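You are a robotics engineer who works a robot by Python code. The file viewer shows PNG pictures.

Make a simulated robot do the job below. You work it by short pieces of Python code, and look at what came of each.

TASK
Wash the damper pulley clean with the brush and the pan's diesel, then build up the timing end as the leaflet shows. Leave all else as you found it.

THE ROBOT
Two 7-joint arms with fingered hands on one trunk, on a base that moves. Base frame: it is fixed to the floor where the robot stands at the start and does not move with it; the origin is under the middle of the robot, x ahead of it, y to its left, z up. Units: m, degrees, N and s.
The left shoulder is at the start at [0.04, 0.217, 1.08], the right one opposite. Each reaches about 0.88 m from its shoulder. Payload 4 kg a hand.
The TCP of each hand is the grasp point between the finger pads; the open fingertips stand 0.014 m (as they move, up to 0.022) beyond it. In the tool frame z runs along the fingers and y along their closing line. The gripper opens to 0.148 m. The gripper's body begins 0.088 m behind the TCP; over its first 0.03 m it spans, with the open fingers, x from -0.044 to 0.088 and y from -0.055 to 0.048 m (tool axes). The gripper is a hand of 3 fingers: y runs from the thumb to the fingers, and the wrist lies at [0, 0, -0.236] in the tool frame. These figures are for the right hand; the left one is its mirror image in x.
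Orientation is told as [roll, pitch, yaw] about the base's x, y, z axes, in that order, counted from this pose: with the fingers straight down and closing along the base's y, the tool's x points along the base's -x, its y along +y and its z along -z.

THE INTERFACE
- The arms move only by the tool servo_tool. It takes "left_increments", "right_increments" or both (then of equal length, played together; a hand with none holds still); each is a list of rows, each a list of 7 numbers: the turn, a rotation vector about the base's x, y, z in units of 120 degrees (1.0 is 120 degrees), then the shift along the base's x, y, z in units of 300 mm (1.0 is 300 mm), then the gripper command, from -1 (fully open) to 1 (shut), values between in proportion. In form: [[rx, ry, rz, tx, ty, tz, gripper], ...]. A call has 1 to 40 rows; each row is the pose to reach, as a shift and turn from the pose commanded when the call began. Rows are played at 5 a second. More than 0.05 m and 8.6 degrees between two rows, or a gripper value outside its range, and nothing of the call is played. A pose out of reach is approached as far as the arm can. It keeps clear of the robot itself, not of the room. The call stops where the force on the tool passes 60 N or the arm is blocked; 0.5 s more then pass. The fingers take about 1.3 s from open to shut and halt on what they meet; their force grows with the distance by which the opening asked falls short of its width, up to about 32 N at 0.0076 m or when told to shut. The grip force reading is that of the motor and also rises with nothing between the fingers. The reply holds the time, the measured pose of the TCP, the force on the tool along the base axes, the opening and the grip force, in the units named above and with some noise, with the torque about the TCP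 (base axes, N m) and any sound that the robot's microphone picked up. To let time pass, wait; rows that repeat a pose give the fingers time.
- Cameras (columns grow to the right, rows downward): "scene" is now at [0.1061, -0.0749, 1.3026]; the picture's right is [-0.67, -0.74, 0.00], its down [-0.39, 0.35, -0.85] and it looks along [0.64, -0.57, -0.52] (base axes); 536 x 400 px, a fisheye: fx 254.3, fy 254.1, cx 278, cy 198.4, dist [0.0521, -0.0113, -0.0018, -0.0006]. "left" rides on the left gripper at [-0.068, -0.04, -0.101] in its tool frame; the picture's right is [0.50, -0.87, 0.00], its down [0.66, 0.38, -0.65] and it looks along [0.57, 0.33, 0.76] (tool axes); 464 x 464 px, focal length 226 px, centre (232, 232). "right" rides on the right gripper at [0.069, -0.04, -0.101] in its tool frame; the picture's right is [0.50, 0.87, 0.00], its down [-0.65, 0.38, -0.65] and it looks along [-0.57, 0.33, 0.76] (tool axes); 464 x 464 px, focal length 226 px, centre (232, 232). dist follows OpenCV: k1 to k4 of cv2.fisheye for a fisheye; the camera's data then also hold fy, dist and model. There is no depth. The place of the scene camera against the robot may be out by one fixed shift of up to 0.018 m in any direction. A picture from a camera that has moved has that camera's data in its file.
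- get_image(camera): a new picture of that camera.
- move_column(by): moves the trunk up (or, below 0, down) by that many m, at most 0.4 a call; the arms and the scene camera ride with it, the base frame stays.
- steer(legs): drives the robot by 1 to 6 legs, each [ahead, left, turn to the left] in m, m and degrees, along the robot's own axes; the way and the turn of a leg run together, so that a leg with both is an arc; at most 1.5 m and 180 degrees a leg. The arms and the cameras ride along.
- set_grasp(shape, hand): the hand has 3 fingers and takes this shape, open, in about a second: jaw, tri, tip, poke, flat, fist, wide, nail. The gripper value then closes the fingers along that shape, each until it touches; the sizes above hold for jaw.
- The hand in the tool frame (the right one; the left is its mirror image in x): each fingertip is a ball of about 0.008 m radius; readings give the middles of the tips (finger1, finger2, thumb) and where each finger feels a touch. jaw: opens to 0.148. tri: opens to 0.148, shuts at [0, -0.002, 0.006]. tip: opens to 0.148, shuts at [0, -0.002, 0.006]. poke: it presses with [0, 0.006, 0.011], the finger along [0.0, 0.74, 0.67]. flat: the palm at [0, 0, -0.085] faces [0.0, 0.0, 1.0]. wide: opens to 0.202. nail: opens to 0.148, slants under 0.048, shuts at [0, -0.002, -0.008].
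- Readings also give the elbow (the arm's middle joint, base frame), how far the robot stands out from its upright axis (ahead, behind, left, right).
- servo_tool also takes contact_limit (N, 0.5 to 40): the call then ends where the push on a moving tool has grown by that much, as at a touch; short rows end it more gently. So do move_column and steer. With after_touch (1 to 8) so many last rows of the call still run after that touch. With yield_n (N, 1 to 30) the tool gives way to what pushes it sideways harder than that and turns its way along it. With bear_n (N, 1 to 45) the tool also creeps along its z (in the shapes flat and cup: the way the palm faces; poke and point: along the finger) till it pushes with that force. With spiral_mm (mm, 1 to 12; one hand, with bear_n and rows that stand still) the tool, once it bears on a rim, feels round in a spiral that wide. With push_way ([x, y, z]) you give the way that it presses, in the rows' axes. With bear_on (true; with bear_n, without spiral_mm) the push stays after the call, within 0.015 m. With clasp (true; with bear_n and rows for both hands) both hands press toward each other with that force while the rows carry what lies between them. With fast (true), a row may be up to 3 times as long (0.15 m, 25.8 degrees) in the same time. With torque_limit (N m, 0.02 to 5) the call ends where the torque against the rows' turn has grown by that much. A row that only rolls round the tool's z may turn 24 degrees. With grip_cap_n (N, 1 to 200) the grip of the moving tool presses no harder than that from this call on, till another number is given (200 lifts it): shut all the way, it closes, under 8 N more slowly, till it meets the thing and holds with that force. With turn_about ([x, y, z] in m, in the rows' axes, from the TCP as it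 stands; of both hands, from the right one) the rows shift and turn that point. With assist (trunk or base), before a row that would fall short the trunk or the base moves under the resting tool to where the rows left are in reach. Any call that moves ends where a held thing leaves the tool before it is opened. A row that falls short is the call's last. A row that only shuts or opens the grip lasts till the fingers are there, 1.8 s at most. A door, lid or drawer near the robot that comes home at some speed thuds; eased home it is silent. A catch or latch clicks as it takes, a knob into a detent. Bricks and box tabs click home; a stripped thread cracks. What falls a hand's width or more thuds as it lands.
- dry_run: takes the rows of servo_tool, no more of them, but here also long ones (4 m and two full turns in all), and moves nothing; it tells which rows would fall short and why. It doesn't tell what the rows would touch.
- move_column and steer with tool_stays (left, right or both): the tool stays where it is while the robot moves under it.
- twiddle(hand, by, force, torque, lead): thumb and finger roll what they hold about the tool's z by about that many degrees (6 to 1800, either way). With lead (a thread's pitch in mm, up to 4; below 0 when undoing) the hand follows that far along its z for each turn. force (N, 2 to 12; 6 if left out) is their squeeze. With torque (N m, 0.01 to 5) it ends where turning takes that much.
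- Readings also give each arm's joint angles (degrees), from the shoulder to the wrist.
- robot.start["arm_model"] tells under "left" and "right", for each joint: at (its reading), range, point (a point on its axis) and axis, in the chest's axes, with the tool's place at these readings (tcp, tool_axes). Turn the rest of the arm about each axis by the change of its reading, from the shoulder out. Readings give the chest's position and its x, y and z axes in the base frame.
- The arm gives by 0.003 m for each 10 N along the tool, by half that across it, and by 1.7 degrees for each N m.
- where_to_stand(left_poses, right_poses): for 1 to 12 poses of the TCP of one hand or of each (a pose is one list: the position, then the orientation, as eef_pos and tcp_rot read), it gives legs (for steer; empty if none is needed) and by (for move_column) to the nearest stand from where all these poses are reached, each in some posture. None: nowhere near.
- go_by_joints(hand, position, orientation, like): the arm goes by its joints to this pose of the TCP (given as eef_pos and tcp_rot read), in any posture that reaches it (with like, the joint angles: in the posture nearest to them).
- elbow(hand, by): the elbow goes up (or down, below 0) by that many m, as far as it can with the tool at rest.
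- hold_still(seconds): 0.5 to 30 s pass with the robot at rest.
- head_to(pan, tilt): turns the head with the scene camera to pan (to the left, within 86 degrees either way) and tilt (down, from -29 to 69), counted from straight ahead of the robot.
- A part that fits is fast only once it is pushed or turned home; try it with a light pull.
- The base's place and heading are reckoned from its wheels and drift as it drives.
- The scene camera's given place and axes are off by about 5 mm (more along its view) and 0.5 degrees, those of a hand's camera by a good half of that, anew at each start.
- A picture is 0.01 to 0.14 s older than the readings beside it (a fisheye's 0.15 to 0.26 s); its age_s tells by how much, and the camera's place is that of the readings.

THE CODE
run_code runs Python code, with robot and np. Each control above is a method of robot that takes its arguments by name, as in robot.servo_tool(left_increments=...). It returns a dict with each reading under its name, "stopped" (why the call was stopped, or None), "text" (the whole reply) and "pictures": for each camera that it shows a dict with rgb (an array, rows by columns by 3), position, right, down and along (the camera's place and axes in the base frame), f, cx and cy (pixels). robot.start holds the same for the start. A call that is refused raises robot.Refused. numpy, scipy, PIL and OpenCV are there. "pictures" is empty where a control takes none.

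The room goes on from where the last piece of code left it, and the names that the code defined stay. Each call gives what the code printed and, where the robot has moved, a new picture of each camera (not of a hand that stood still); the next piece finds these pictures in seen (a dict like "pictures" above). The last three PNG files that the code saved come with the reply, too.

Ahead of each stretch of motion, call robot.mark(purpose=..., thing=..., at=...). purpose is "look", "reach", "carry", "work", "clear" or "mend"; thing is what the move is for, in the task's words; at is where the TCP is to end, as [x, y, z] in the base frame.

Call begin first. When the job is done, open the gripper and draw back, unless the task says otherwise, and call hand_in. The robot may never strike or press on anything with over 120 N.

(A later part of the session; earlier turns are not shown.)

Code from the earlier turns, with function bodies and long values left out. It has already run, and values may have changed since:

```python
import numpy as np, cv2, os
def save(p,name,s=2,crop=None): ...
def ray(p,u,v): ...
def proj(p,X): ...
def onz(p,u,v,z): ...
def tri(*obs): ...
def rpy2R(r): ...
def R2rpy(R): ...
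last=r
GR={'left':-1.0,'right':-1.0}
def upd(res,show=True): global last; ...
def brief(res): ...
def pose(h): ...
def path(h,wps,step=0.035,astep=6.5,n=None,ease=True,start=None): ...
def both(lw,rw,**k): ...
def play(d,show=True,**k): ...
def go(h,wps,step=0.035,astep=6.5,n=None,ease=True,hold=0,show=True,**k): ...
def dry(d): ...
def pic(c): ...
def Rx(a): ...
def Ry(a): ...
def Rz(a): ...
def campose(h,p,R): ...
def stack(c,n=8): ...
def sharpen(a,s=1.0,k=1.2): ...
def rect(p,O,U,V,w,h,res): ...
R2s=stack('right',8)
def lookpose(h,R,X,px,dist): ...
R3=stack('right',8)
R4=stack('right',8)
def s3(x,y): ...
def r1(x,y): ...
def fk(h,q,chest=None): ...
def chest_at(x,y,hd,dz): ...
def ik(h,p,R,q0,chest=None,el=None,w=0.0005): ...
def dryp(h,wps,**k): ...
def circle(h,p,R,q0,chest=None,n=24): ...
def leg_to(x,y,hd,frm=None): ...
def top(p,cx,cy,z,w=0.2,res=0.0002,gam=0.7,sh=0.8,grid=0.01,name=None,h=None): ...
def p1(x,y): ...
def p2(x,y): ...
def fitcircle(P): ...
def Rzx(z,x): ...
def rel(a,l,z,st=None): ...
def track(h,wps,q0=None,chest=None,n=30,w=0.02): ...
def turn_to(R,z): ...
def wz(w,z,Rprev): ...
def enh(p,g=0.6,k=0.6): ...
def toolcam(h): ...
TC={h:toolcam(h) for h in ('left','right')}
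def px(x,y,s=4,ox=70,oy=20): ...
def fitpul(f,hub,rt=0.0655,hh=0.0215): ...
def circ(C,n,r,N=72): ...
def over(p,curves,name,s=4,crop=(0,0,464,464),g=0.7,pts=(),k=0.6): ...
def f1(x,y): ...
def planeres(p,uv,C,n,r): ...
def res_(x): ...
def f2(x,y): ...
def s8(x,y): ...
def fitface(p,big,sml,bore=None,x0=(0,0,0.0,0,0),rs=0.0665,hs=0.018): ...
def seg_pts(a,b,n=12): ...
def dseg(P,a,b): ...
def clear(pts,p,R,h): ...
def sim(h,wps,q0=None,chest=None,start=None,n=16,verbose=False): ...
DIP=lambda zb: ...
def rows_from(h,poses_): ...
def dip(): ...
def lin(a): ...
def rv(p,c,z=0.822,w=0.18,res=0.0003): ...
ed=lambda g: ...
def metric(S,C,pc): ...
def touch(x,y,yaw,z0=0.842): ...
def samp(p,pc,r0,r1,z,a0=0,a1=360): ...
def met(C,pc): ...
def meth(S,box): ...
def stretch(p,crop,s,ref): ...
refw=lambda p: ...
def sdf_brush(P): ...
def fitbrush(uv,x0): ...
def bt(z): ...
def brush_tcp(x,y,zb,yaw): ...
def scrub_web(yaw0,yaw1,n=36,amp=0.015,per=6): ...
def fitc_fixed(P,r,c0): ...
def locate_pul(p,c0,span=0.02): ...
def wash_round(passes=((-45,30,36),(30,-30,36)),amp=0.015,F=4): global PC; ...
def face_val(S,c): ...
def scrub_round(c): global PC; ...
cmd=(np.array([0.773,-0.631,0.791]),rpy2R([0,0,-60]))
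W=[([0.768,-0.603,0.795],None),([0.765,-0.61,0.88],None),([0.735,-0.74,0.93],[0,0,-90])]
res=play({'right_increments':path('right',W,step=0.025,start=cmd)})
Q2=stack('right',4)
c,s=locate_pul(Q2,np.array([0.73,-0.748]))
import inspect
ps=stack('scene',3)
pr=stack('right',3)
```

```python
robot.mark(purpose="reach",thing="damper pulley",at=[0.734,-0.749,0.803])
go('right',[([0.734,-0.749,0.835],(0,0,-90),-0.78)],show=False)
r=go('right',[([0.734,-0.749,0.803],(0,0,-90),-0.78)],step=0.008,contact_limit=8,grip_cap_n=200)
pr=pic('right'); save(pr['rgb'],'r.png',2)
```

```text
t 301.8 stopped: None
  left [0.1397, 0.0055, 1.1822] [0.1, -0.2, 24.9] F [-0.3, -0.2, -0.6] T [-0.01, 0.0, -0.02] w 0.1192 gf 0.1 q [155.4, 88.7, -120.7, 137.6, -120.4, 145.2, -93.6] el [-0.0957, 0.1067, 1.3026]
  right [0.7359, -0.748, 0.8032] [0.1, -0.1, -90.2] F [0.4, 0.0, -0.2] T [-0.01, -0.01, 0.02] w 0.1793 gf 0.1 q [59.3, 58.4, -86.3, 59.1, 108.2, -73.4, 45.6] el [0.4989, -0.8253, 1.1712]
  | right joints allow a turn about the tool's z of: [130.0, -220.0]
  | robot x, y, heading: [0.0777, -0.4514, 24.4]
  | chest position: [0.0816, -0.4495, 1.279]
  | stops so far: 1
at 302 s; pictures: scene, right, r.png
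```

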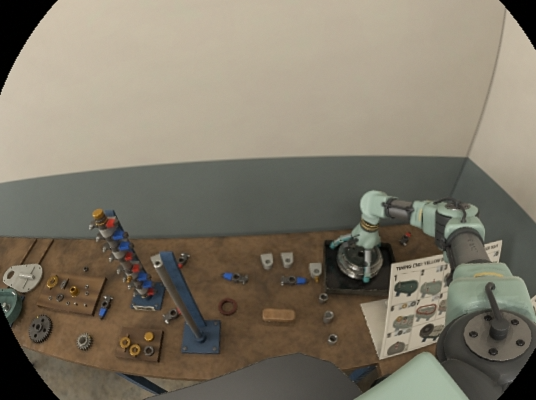

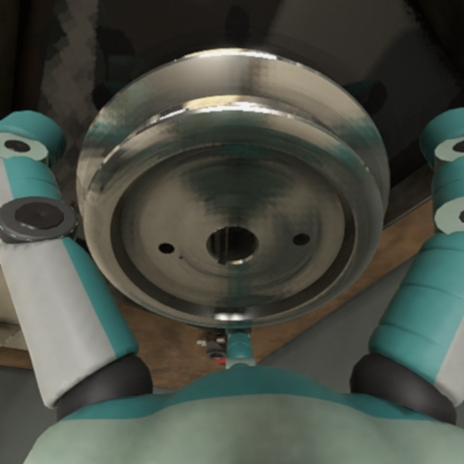

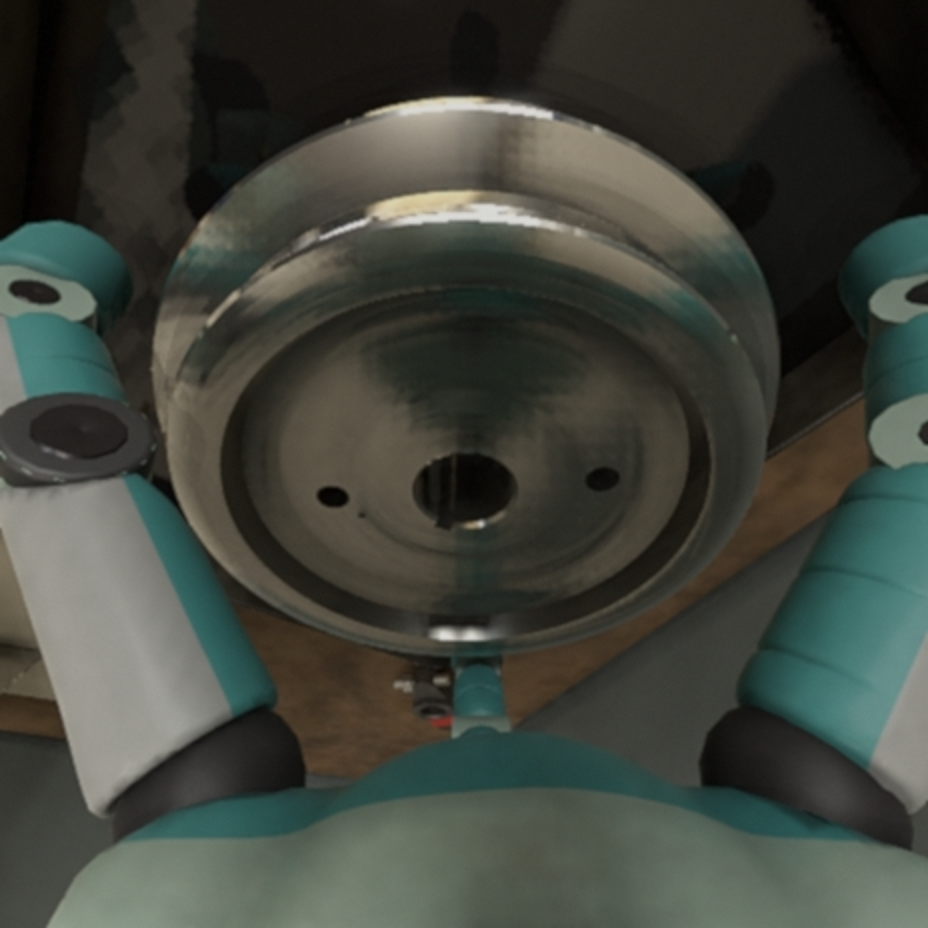

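```python
rows=[[0,0,0,0,0,0,g] for g in (-0.66,-0.55,-0.45,-0.3,-0.15,0.0,0.0)]
r=robot.servo_tool(right_increments=rows,grip_cap_n=200); GR['right']=0.0; upd(r)
print([l for l in r['text'].split('\n') if 'right' in l and ('touch' in l or 'tips' in l)])
```

```text
t 304.4 stopped: None
  left [0.1396, 0.0058, 1.1821] [0.1, -0.2, 24.9] F [-0.2, 0.7, -0.1] T [-0.01, 0.02, 0.01] w 0.1192 gf 0.1 q [155.4, 88.7, -120.7, 137.6, -120.4, 145.2, -93.6] el [-0.0957, 0.1067, 1.3026]
  right [0.736, -0.7466, 0.8047] [-0.3, -0.2, -90.2] F [0.8, 0.2, 2.2] T [-0.05, 0.15, -0.02] w 0.1485 gf 31.6 q [59.4, 58.3, -86.4, 58.8, 108.4, -73.9, 45.6] el [0.4957, -0.8242, 1.1716]
  | right_touch: [[0.0647, 0.0374, -0.0053], [-0.0716, 0.0405, -0.009], [-0.0002, -0.0822, -0.0081]]
  | right joints allow a turn about the tool's z of: [130.0, -220.0]
  | robot x, y, heading: [0.0777, -0.4514, 24.4]
  | chest position: [0.0815, -0.4492, 1.2791]
  | stops so far: 1
['right_fingertips: [[0.0683, 0.0403, 0.0052], [-0.0763, 0.0438, 0.0018], [0.0001, -0.0878, 0.0013]]', 'right_touch: [[0.0647, 0.0374, -0.0053], [-0.0716, 0.0405, -0.009], [-0.0002, -0.0822, -0.0081]]']
at 304 s; pictures: scene, right
```

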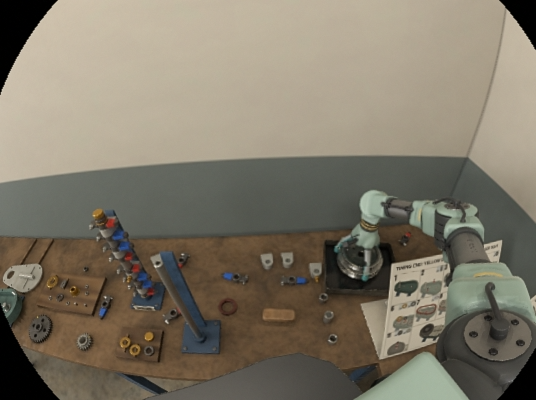

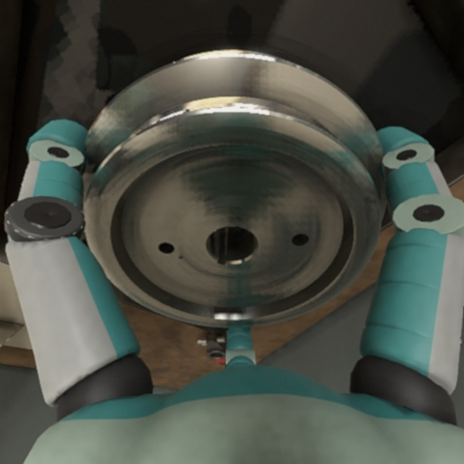

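```python
robot.mark(purpose="carry",thing="damper pulley",at=[0.72,-0.74,0.90])
r=go('right',[([0.733,-0.7466,0.83],None,None),([0.715,-0.745,0.905],None,None)],step=0.015,hold=2)
print([l for l in r['text'].split('\n') if 'right' in l and ('touch' in l or 'tips' in l)])
ps=stack('scene',8); save(enh(ps['rgb']) if False else ps['rgb'],'s.png',6,crop=(300,200,420,320))
pr=stack('right',4); save(pr['rgb'],'r.png',2)
```

```text
t 307.4 stopped: None
  left [0.142, 0.0045, 1.1824] [0.2, -0.2, 24.9] F [0.0, -0.7, 0.1] T [0.02, 0.03, 0.02] w 0.1192 gf 0.0 q [155.5, 89.0, -120.6, 137.7, -120.7, 145.7, -94.0] el [-0.0997, 0.1045, 1.3024]
  right [0.7142, -0.745, 0.9042] [-0.2, 0.4, -90.0] F [0.5, -0.5, -22.1] T [0.12, -0.05, 0.02] w 0.1484 gf 32.1 q [68.8, 69.5, -85.5, 80.1, 110.9, -87.0, 60.5] el [0.4755, -0.8756, 1.2251]
  | right_touch: [[0.0637, 0.0371, -0.0043], [-0.0712, 0.0411, -0.0072], [0.0001, -0.0828, -0.006]]
  | right joints allow a turn about the tool's z of: [110.0, -230.0]
  | robot x, y, heading: [0.0777, -0.4514, 24.4]
  | chest position: [0.086, -0.4519, 1.2793]
  | stops so far: 1
['right_fingertips: [[0.068, 0.0389, 0.0064], [-0.076, 0.0429, 0.0014], [0.0001, -0.0878, 0.0013]]', 'right_touch: [[0.0637, 0.0371, -0.0043], [-0.0712, 0.0411, -0.0072], [0.0001, -0.0828, -0.006]]']
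at 307 s; pictures: scene, right, s.png, r.png
```

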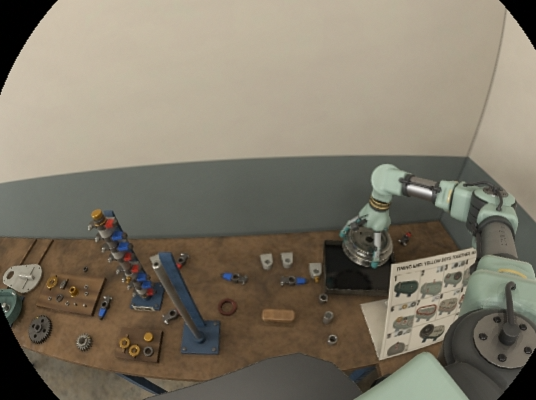

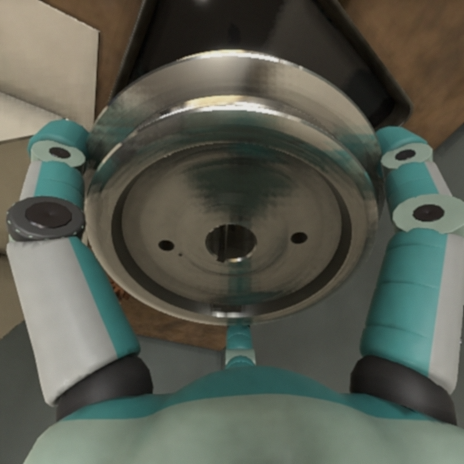

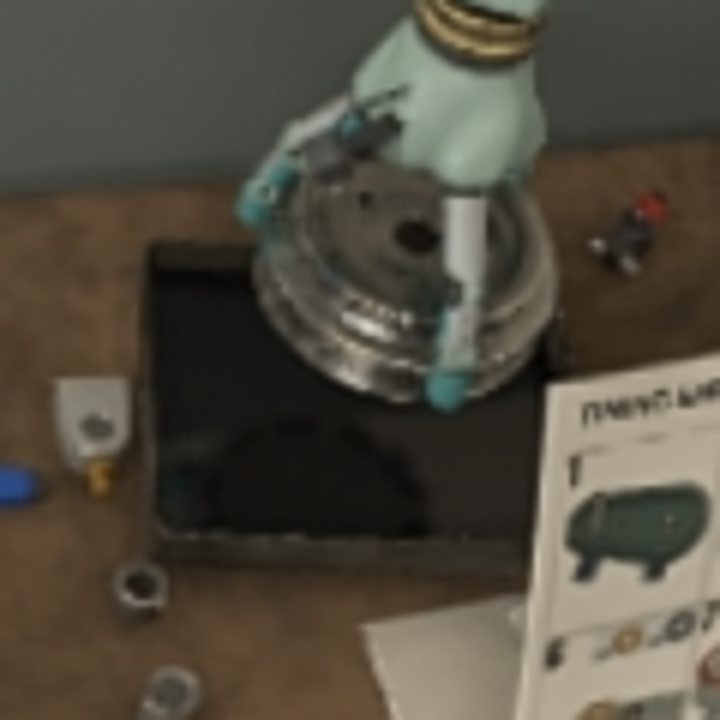

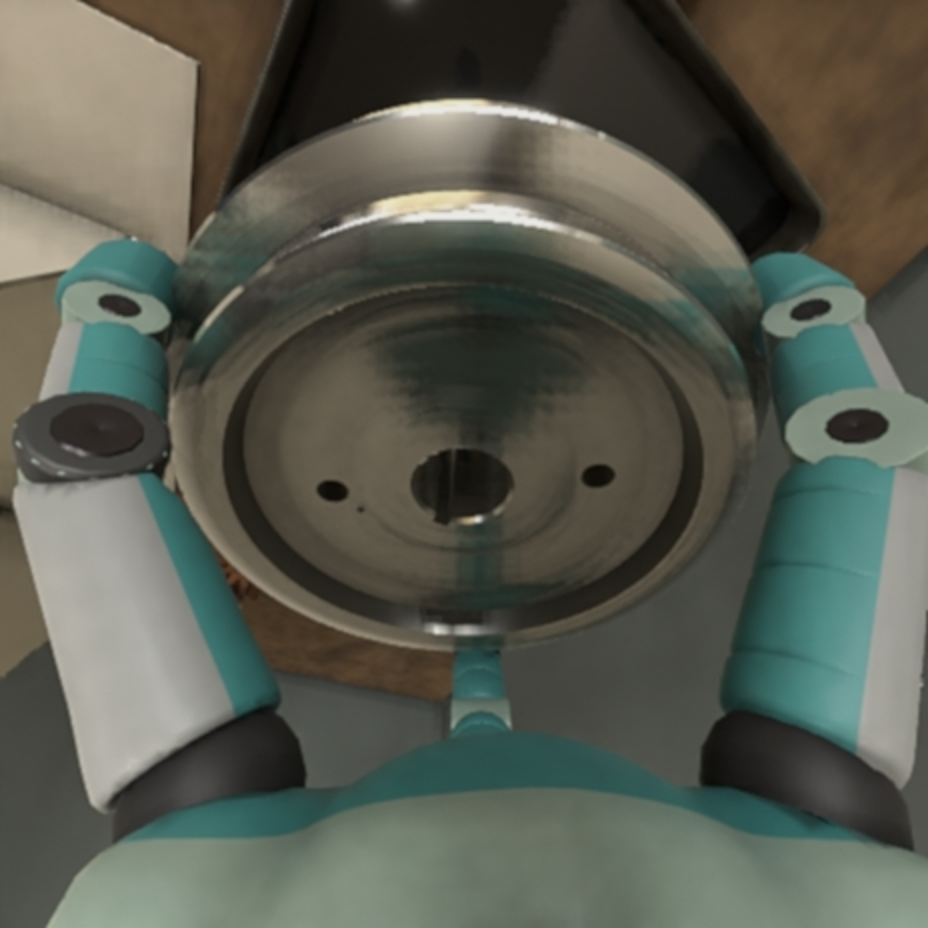

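```python
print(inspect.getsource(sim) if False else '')
tgt=rel(0.34,-0.22,0.98); print(tgt)
wps=[([0.66,-0.58,0.96],(0,0,-75),None),(tgt,(0,0,-45),None)]
print(sim('right',wps))
print(dryp('right',wps))
print(leg_to(-0.06,-0.35,3.4), leg_to(-0.10,0.60,3.4,frm=(-0.06,-0.35,3.4)))
```

```text
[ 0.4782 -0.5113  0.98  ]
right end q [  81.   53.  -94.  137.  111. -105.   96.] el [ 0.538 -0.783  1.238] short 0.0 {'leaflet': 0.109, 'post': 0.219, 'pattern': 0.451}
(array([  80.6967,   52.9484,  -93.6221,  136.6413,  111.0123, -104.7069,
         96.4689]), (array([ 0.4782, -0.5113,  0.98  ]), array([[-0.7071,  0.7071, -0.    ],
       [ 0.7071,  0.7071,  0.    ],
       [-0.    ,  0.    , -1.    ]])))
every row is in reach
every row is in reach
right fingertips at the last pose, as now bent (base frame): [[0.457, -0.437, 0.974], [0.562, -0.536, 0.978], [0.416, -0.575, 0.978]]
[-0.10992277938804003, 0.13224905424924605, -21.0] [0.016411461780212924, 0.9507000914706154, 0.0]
at 307 s; pictures: scene
```

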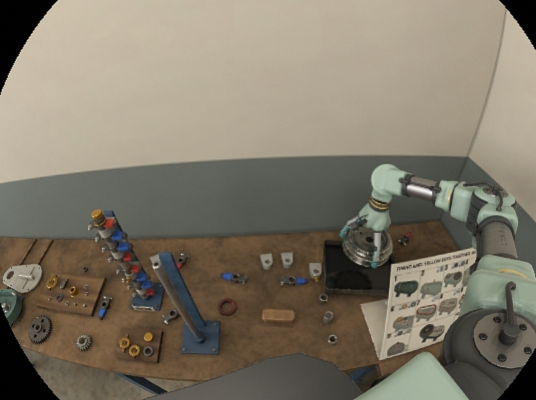

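```python
robot.mark(purpose="carry",thing="damper pulley",at=[0.25,0.40,0.98])
r=go('right',wps,step=0.03,show=False)
print(r['right_touch'] if 'right_touch' in r else None, r['right_ft_force'])
r=robot.steer(legs=[leg_to(-0.06,-0.35,3.4), leg_to(-0.08,0.62,3.4,frm=(-0.06,-0.35,3.4))]); upd(r,False)
r=robot.head_to(pan=0,tilt=50); upd(r)
ps=stack('scene',8); save(ps['rgb'],'s.png',2)
```

```text
None [-0.6, 0.7, 0.4]
t 318.4 stopped: None
  left [0.1877, 1.0034, 1.1825] [0.0, -0.1, 1.5] F [-0.6, 0.6, -0.3] T [-0.01, 0.01, -0.01] w 0.1192 gf 0.1 q [155.4, 88.6, -120.6, 137.5, -120.3, 145.3, -93.7] el [0.0094, 1.1831, 1.3035]
  right [0.3791, 0.3136, 0.9794] [0.8, -0.2, -86.0] F [0.3, -0.4, -0.2] T [-0.01, 0.01, -0.01] w 0.0983 gf 0.0 q [80.9, 60.1, -90.4, 118.1, 112.8, -101.8, 87.0] el [0.2076, 0.0938, 1.2473]
  | robot x, y, heading: [-0.0486, 0.6064, 0.9]
  | chest position: [-0.046, 0.6079, 1.2776]
  | stops so far: 1
at 318 s; pictures: scene, right, left, s.png
```

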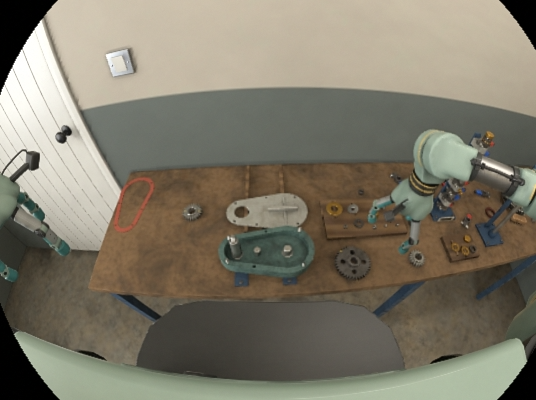

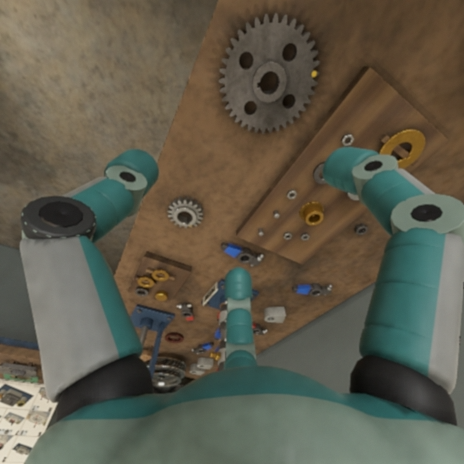

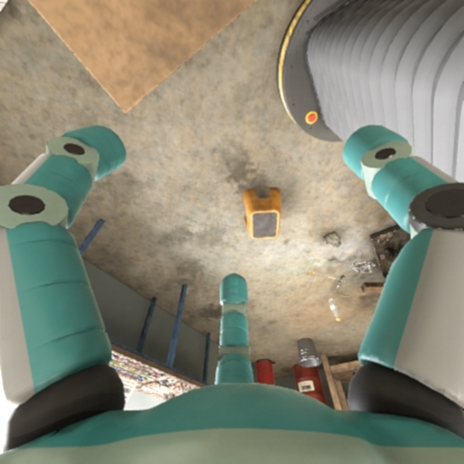

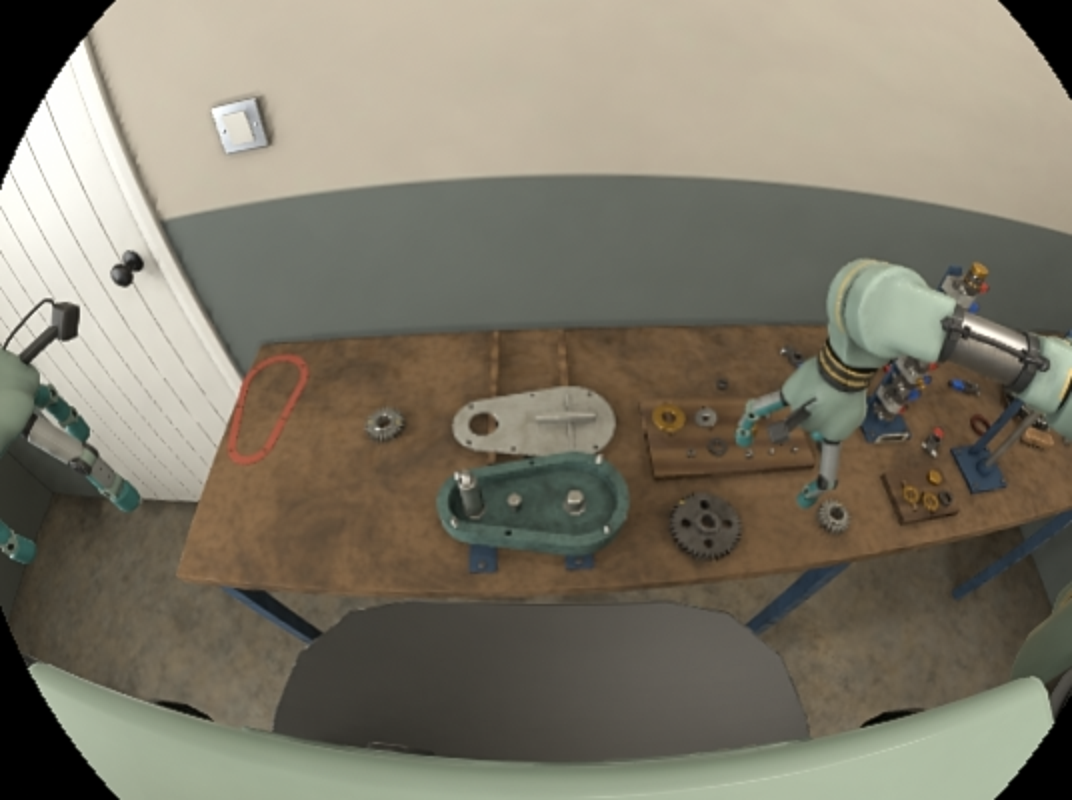

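```python
pr=stack('right',10); save(pr['rgb'],'r.png',7,crop=(110,310,250,410))
save(ps['rgb'],'s.png',7,crop=(440,150,536,270))
print(last['text'])
```

```text
t: 318.4
left_eef_pos: [0.1877, 1.0034, 1.1825]
left_tcp_rot: [0.0, -0.1, 1.5]
left_ft_force: [-0.6, 0.6, -0.3]
left_ft_torque: [-0.01, 0.01, -0.01]
left_gripper_width: 0.1192
left_gripper_force: 0.1
left_shape: wide
left_fingertips: [[-0.0591, 0.0348, 0.0066], [0.0587, 0.0342, 0.0051], [0.0007, -0.0692, 0.0063]]
left_joint angles: [155.4, 88.6, -120.6, 137.5, -120.3, 145.3, -93.7]
left_elbow: [0.0094, 1.1831, 1.3035]
right_eef_pos: [0.3791, 0.3136, 0.9794]
right_tcp_rot: [0.8, -0.2, -86.0]
right_ft_force: [0.3, -0.4, -0.2]
right_ft_torque: [-0.01, 0.01, -0.01]
right_gripper_width: 0.0983
right_gripper_force: 0.0
right_shape: wide
right_fingertips: [[0.05, 0.0293, 0.0058], [-0.0509, 0.0287, 0.0062], [-0.0001, -0.0578, 0.0066]]
right_joint angles: [80.9, 60.1, -90.4, 118.1, 112.8, -101.8, 87.0]
right_elbow: [0.2076, 0.0938, 1.2473]
trunk travel left (down, up): [-0.449, 0.057]
robot x, y, heading: [-0.0486, 0.6064, 0.9]
stands out: [0.476, 0.276, 0.65, 0.584]
chest position: [-0.046, 0.6079, 1.2776]
chest axes: [[0.9998, 0.0181, -0.003], [-0.0181, 0.9998, -0.0003], [0.003, 0.0004, 1.0]]
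head pan, tilt: [0.0, 50.0]
stops so far: 1
at 318 s; pictures: r.png, s.png
```

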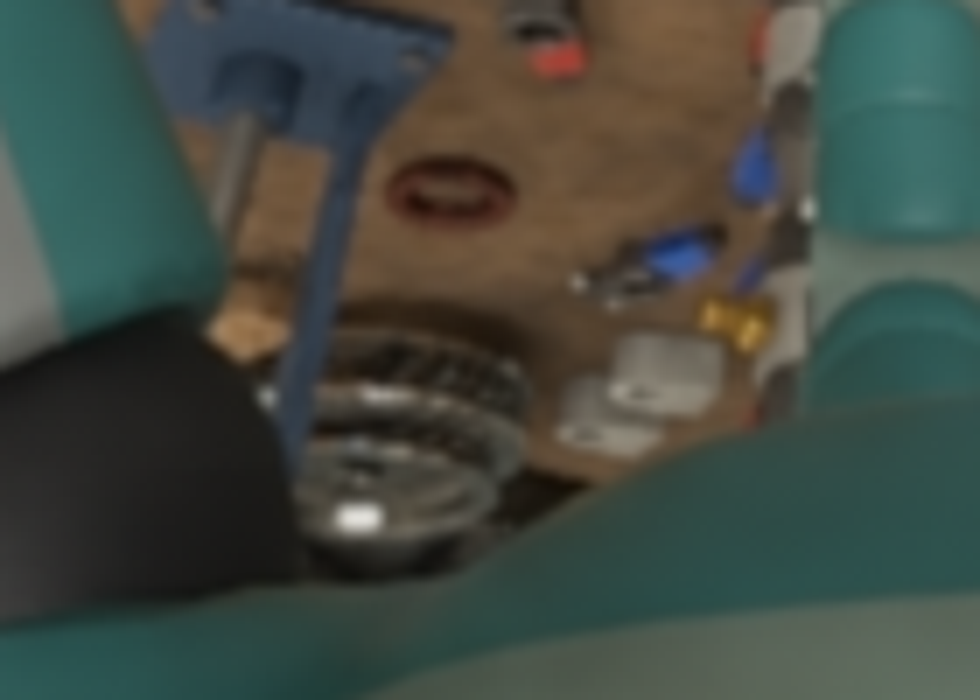

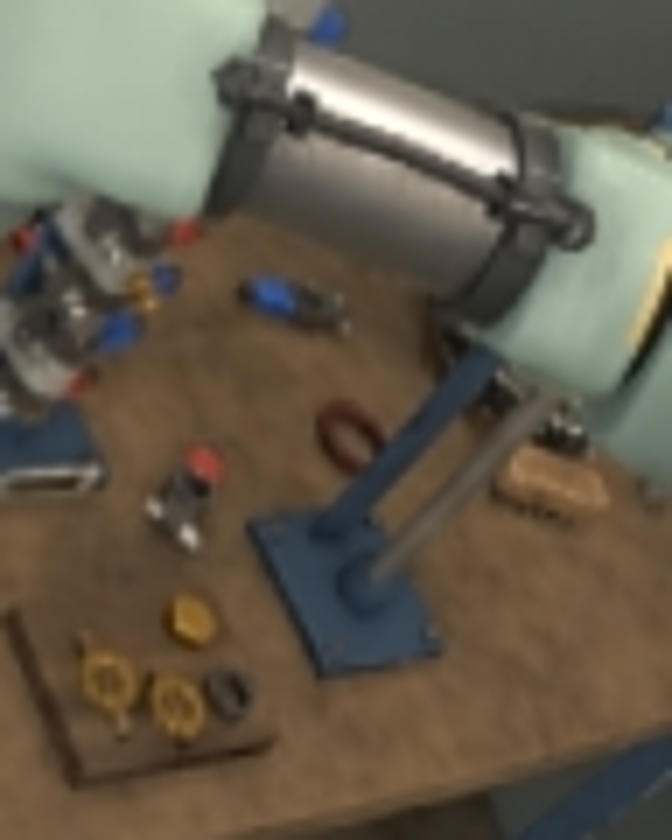

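```python
ps=stack('scene',16); PS0=ps; PR0=pr
save(ps['rgb'],'s.png',8,crop=(205,180,335,295))
for n_ in ['R2s','R3','R4']:
    x=globals().get(n_); print(n_, type(x), getattr(x,'shape',None))
import pickle,os
print(os.listdir('.'))
from PIL import Image
def svimg(a,name):
    Image.fromarray(np.clip(a,0,255).astype(np.uint8)).save(name)
svimg(R3,'l3.png'); svimg(R4,'l4.png')
```

```text
R2s <class 'dict'> None
R3 <class 'dict'> None
R4 <class 'dict'> None
['now.json', '.link', 's0.png', 'r.png', '.new', 'a.png', '.mark', 'c.png', 's.png', '.shown', 's1.png', 's0c.png', 'printed.txt', 'pics', 'r0.png', 'leaf.pkl', 'b.png']
Traceback (most recent call last):
  File "code107", line 10, in <module>
    svimg(R3,'l3.png'); svimg(R4,'l4.png')
    ~~~~~^^^^^^^^^^^^^
  File "code107", line 9, in svimg
    Image.fromarray(np.clip(a,0,255).astype(np.uint8)).save(name)
                    ~~~~~~~^^^^^^^^^
TypeError: '>=' not supported between instances of 'dict' and 'int'
at 318 s; pictures: s.png
```

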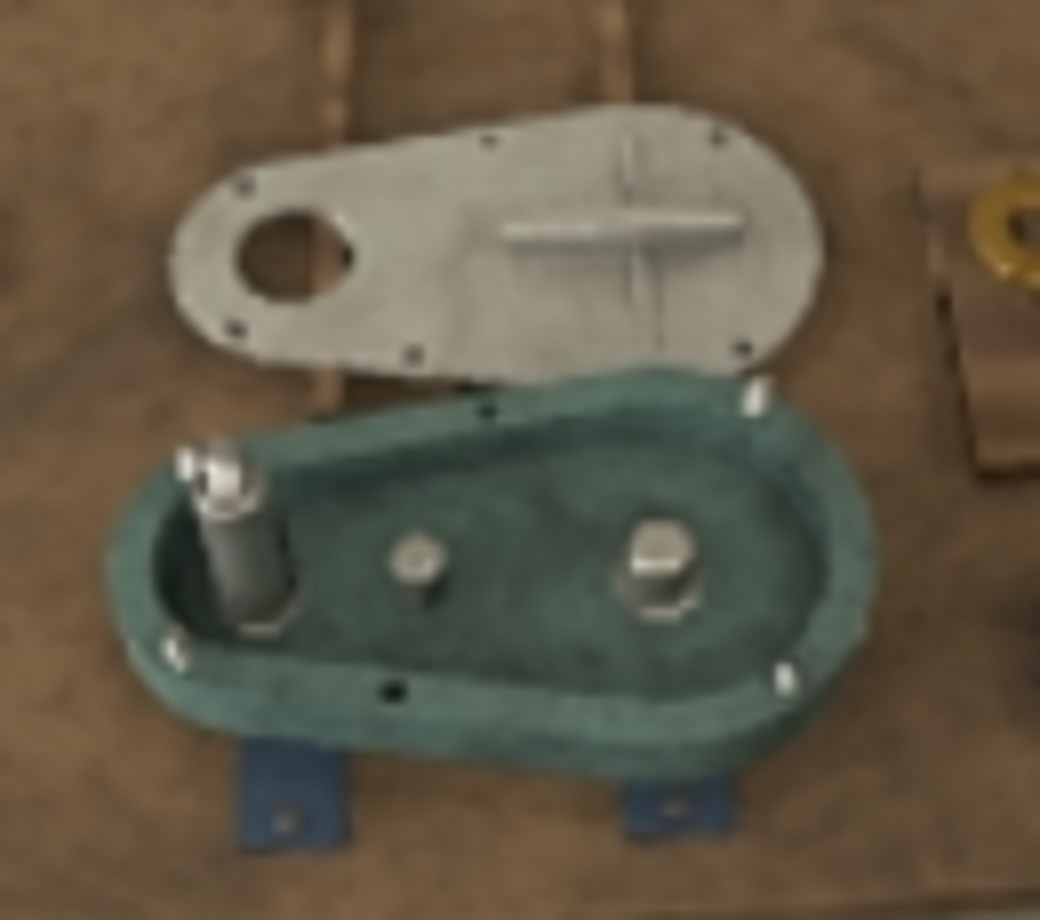

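```python
save(R2s['rgb'],'l2.png',2); save(R3['rgb'],'l3.png',2); save(R4['rgb'],'l4.png',2)
import inspect
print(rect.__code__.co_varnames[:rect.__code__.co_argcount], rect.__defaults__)
```

```text
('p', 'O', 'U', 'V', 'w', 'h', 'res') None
at 318 s; pictures: l2.png, l3.png, l4.png
```

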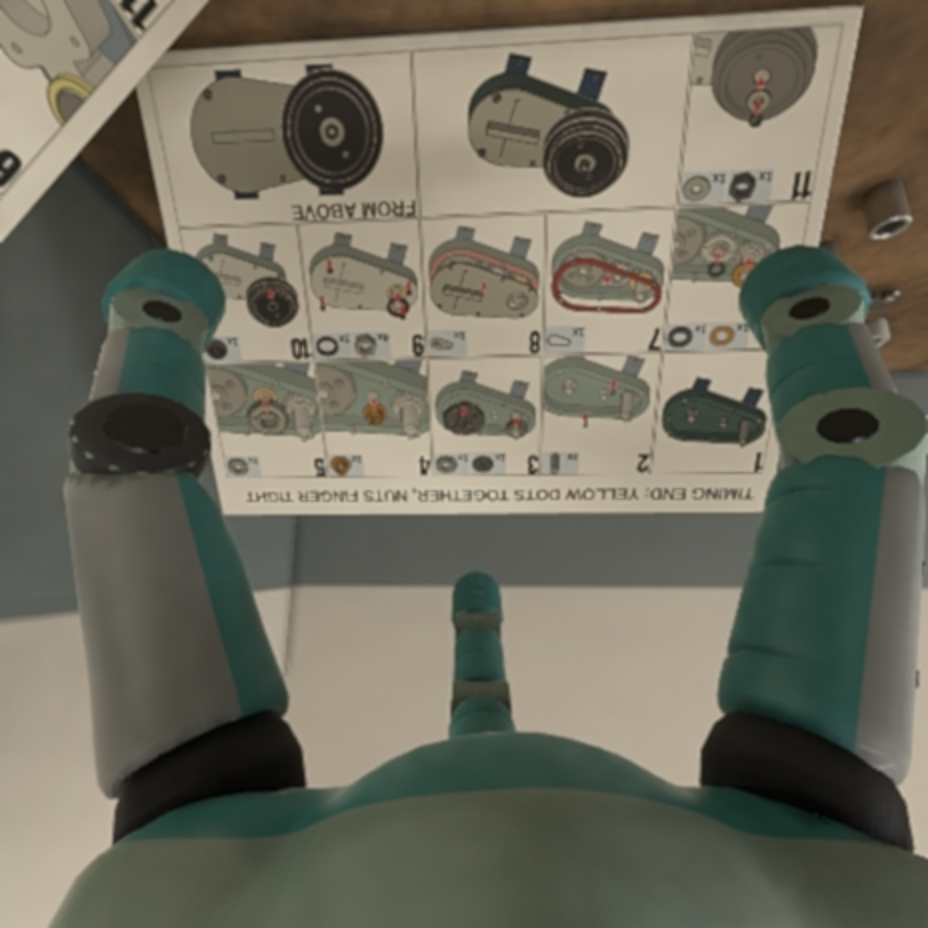

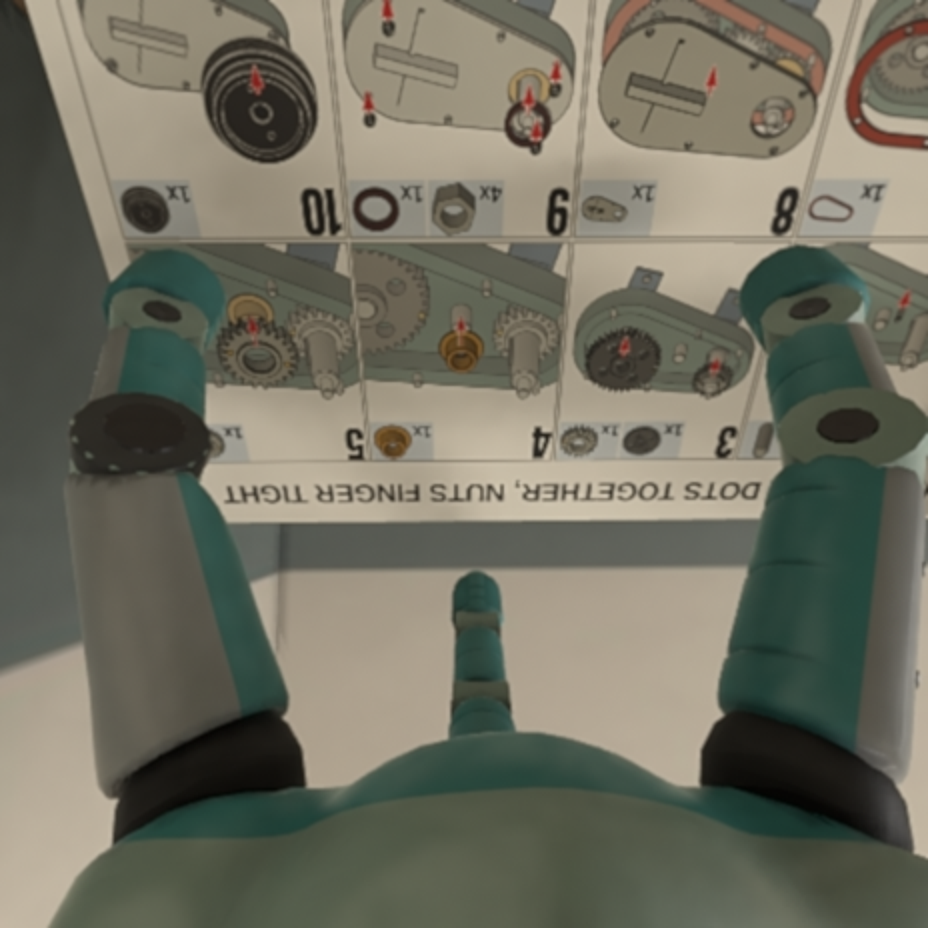

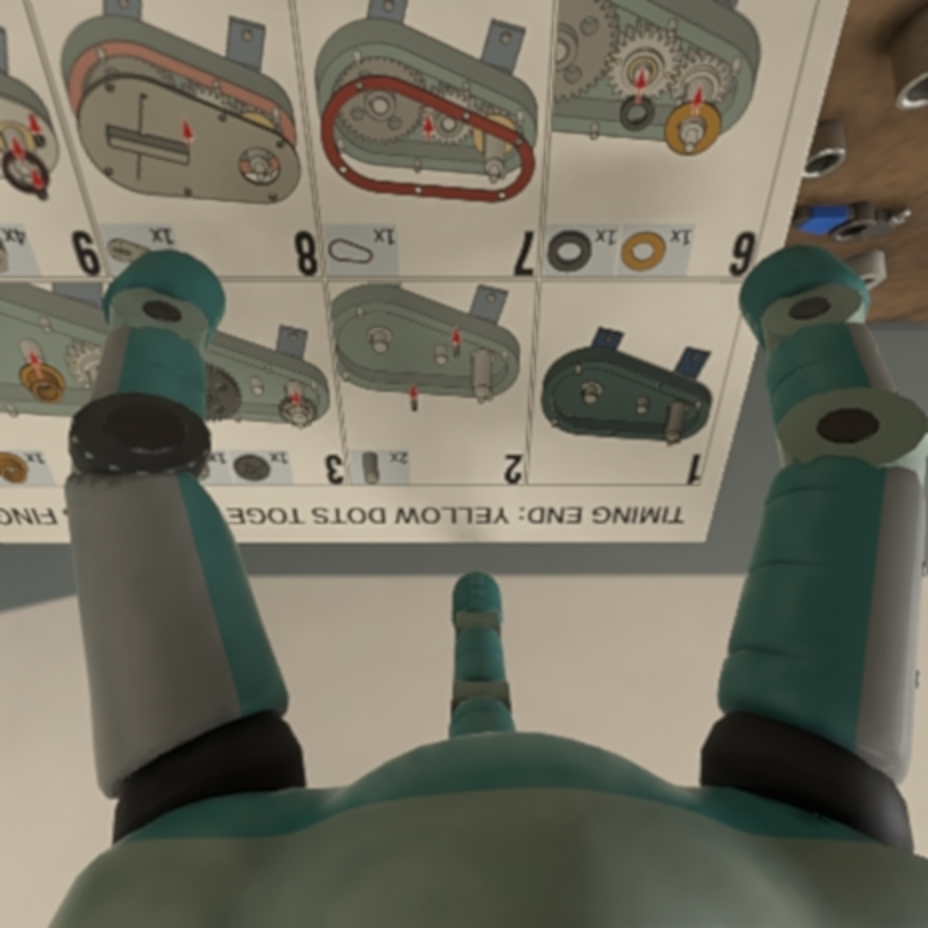

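```python
save(PR0['rgb'],'r.png',4,crop=(200,40,464,280))
top(PS0,0.50,0.70,0.76,w=0.5,res=0.0005,grid=0.05,name='a.png')
top(PR0,0.50,0.30,0.775,w=0.4,res=0.0004,grid=0.02,name='b.png')
```

```text
at 318 s; pictures: r.png, a.png, b.png
```

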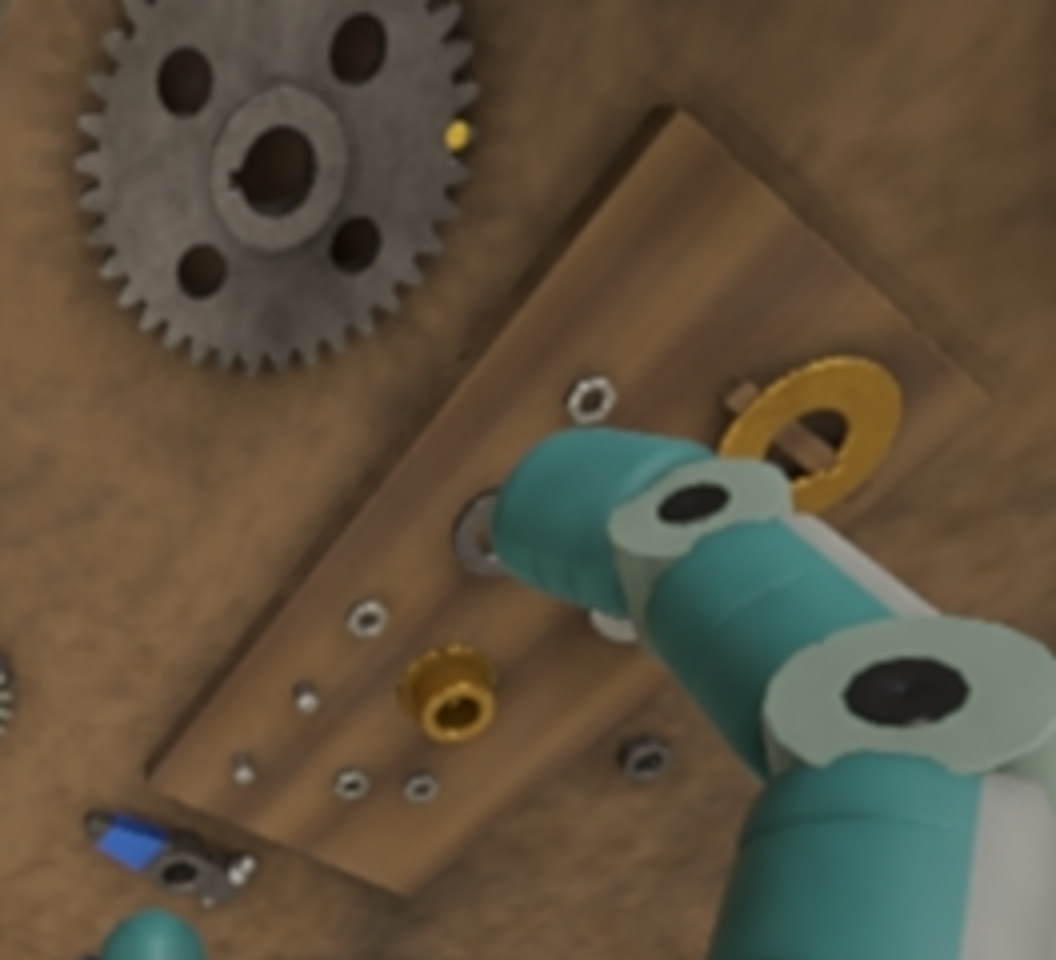

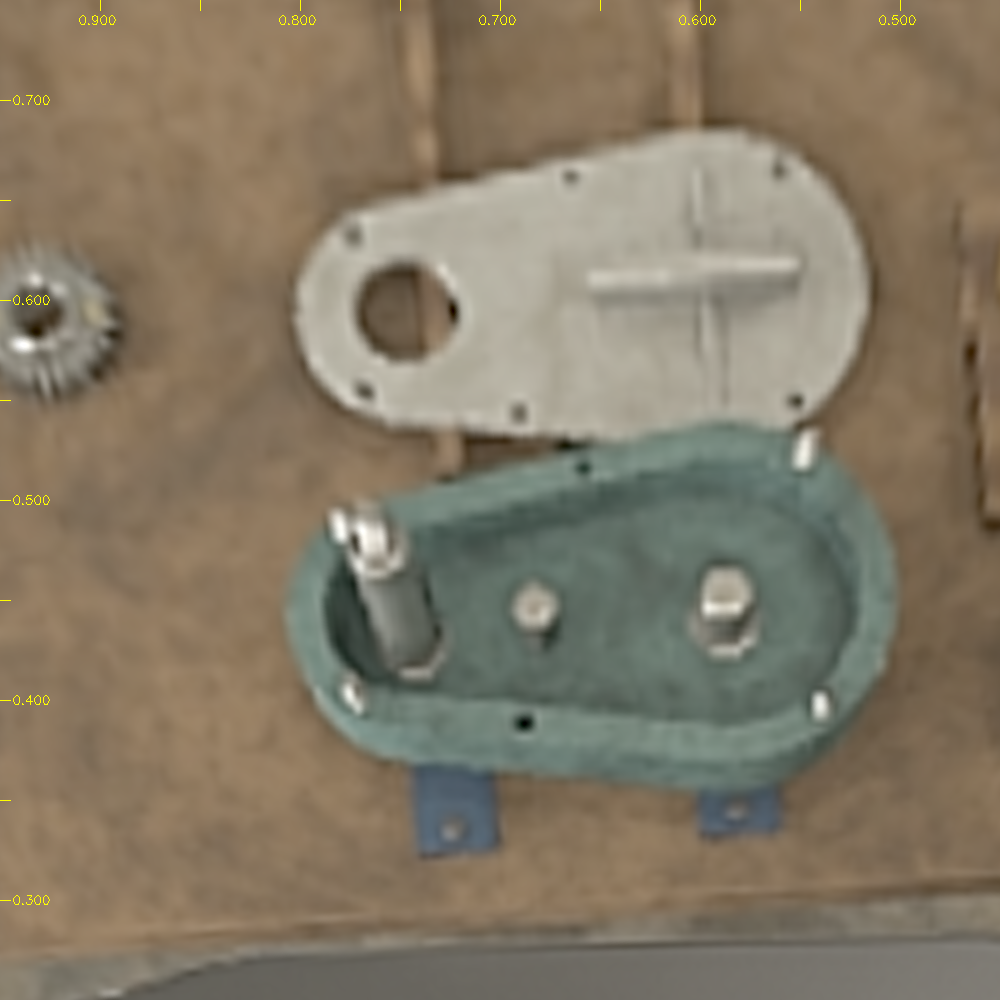

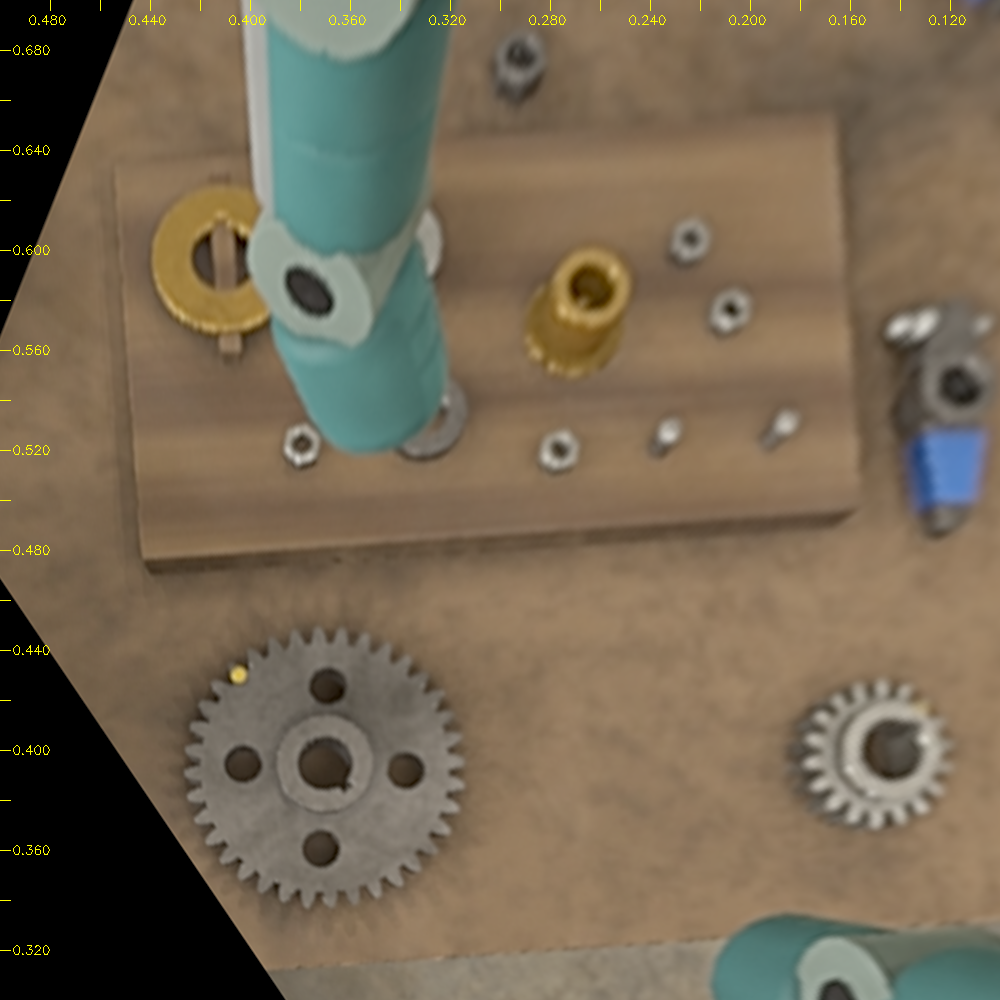

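```python
P=[robot.get_image(camera='right') for _ in range(5)]
print(P[0].keys())
for p in P:
    q=p['pictures']['right']; print(np.round(q['position'],5),np.round(q['along'],5),np.round(q['right'],5), p.get('right_eef_pos'), p.get('right_tcp_rot'))
print(P[0]['text']); print(PR0.keys()); print(TC)
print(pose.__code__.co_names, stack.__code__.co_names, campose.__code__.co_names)
```

```text
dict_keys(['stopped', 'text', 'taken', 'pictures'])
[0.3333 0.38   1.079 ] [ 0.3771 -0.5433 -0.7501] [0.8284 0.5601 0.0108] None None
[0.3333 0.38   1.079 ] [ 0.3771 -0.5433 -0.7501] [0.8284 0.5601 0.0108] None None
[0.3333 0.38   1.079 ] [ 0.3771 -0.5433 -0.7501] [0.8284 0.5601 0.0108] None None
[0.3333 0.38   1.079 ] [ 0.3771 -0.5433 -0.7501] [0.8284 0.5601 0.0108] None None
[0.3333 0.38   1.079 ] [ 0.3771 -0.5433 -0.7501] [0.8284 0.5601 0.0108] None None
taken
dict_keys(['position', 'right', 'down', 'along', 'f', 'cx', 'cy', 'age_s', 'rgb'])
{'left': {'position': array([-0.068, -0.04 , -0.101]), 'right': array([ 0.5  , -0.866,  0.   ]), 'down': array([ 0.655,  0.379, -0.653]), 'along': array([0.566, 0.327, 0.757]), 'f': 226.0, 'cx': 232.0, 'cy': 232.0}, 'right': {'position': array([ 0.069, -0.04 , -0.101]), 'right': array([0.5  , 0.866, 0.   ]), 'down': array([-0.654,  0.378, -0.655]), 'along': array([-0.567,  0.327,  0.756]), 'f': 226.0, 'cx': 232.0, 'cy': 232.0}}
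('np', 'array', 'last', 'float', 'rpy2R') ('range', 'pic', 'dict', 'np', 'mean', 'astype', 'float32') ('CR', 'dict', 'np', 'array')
at 318 s; pictures: none, as the robot has not moved
```

```python
def gval(w): return float(np.clip(1-2*w/0.148,-1,1))
def tips(h,r=None):
    r=r or last
    t=np.array(r[h+'_fingertips']); return t
def touch(h,r=None):
    r=r or last
    for l in r['text'].split('\n'):
        if l.startswith(h+'_touch'): return l
    return h+' no touch'
def brief(h,r=None):
    r=r or last
    print('t',r['t'] if 't' in r else '', 'stop:',r['stopped'],'|',h,r[h+'_eef_pos'],r[h+'_tcp_rot'],'F',r[h+'_ft_force'],'T',r[h+'_ft_torque'],'w',r[h+'_gripper_width'],'gf',r[h+'_gripper_force'])
    print('   tips',r[h+'_fingertips'],touch(h,r))
    known=('t:','left_','right_','trunk travel','robot x','stands out','chest ','head pan','stops so far','right joints','left joints')
    for l in r['text'].split('\n'):
        if not l.startswith(known): print('   |',l)
robot.mark(purpose="reach",thing="dowel",at=[0.52,0.237,0.795])
r=robot.set_grasp(shape='tip',hand='right'); GR['right']=-1; upd(r,False)
r=go('right',[([0.515,0.24,0.86],(0,0,-34),gval(0.04))],step=0.035,show=False); brief('right')
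PR1=stack('right',8); PS1=stack('scene',8)
save(PR1['rgb'],'r.png',2); top(PR1,0.53,0.25,0.775,w=0.2,res=0.0002,grid=0.01,name='b.png')
```

```text
t 322.9 stop: None | right [0.5158, 0.2394, 0.8585] [0.1, 0.3, -34.1] F [0.1, -0.4, -0.7] T [0.01, 0.02, -0.03] w 0.039 gf 0.1
   tips [[0.0236, 0.014, 0.0057], [-0.0246, 0.0139, 0.0055], [0.0004, -0.0279, 0.0053]] right no touch
at 323 s; pictures: scene, right, r.png, b.png
```

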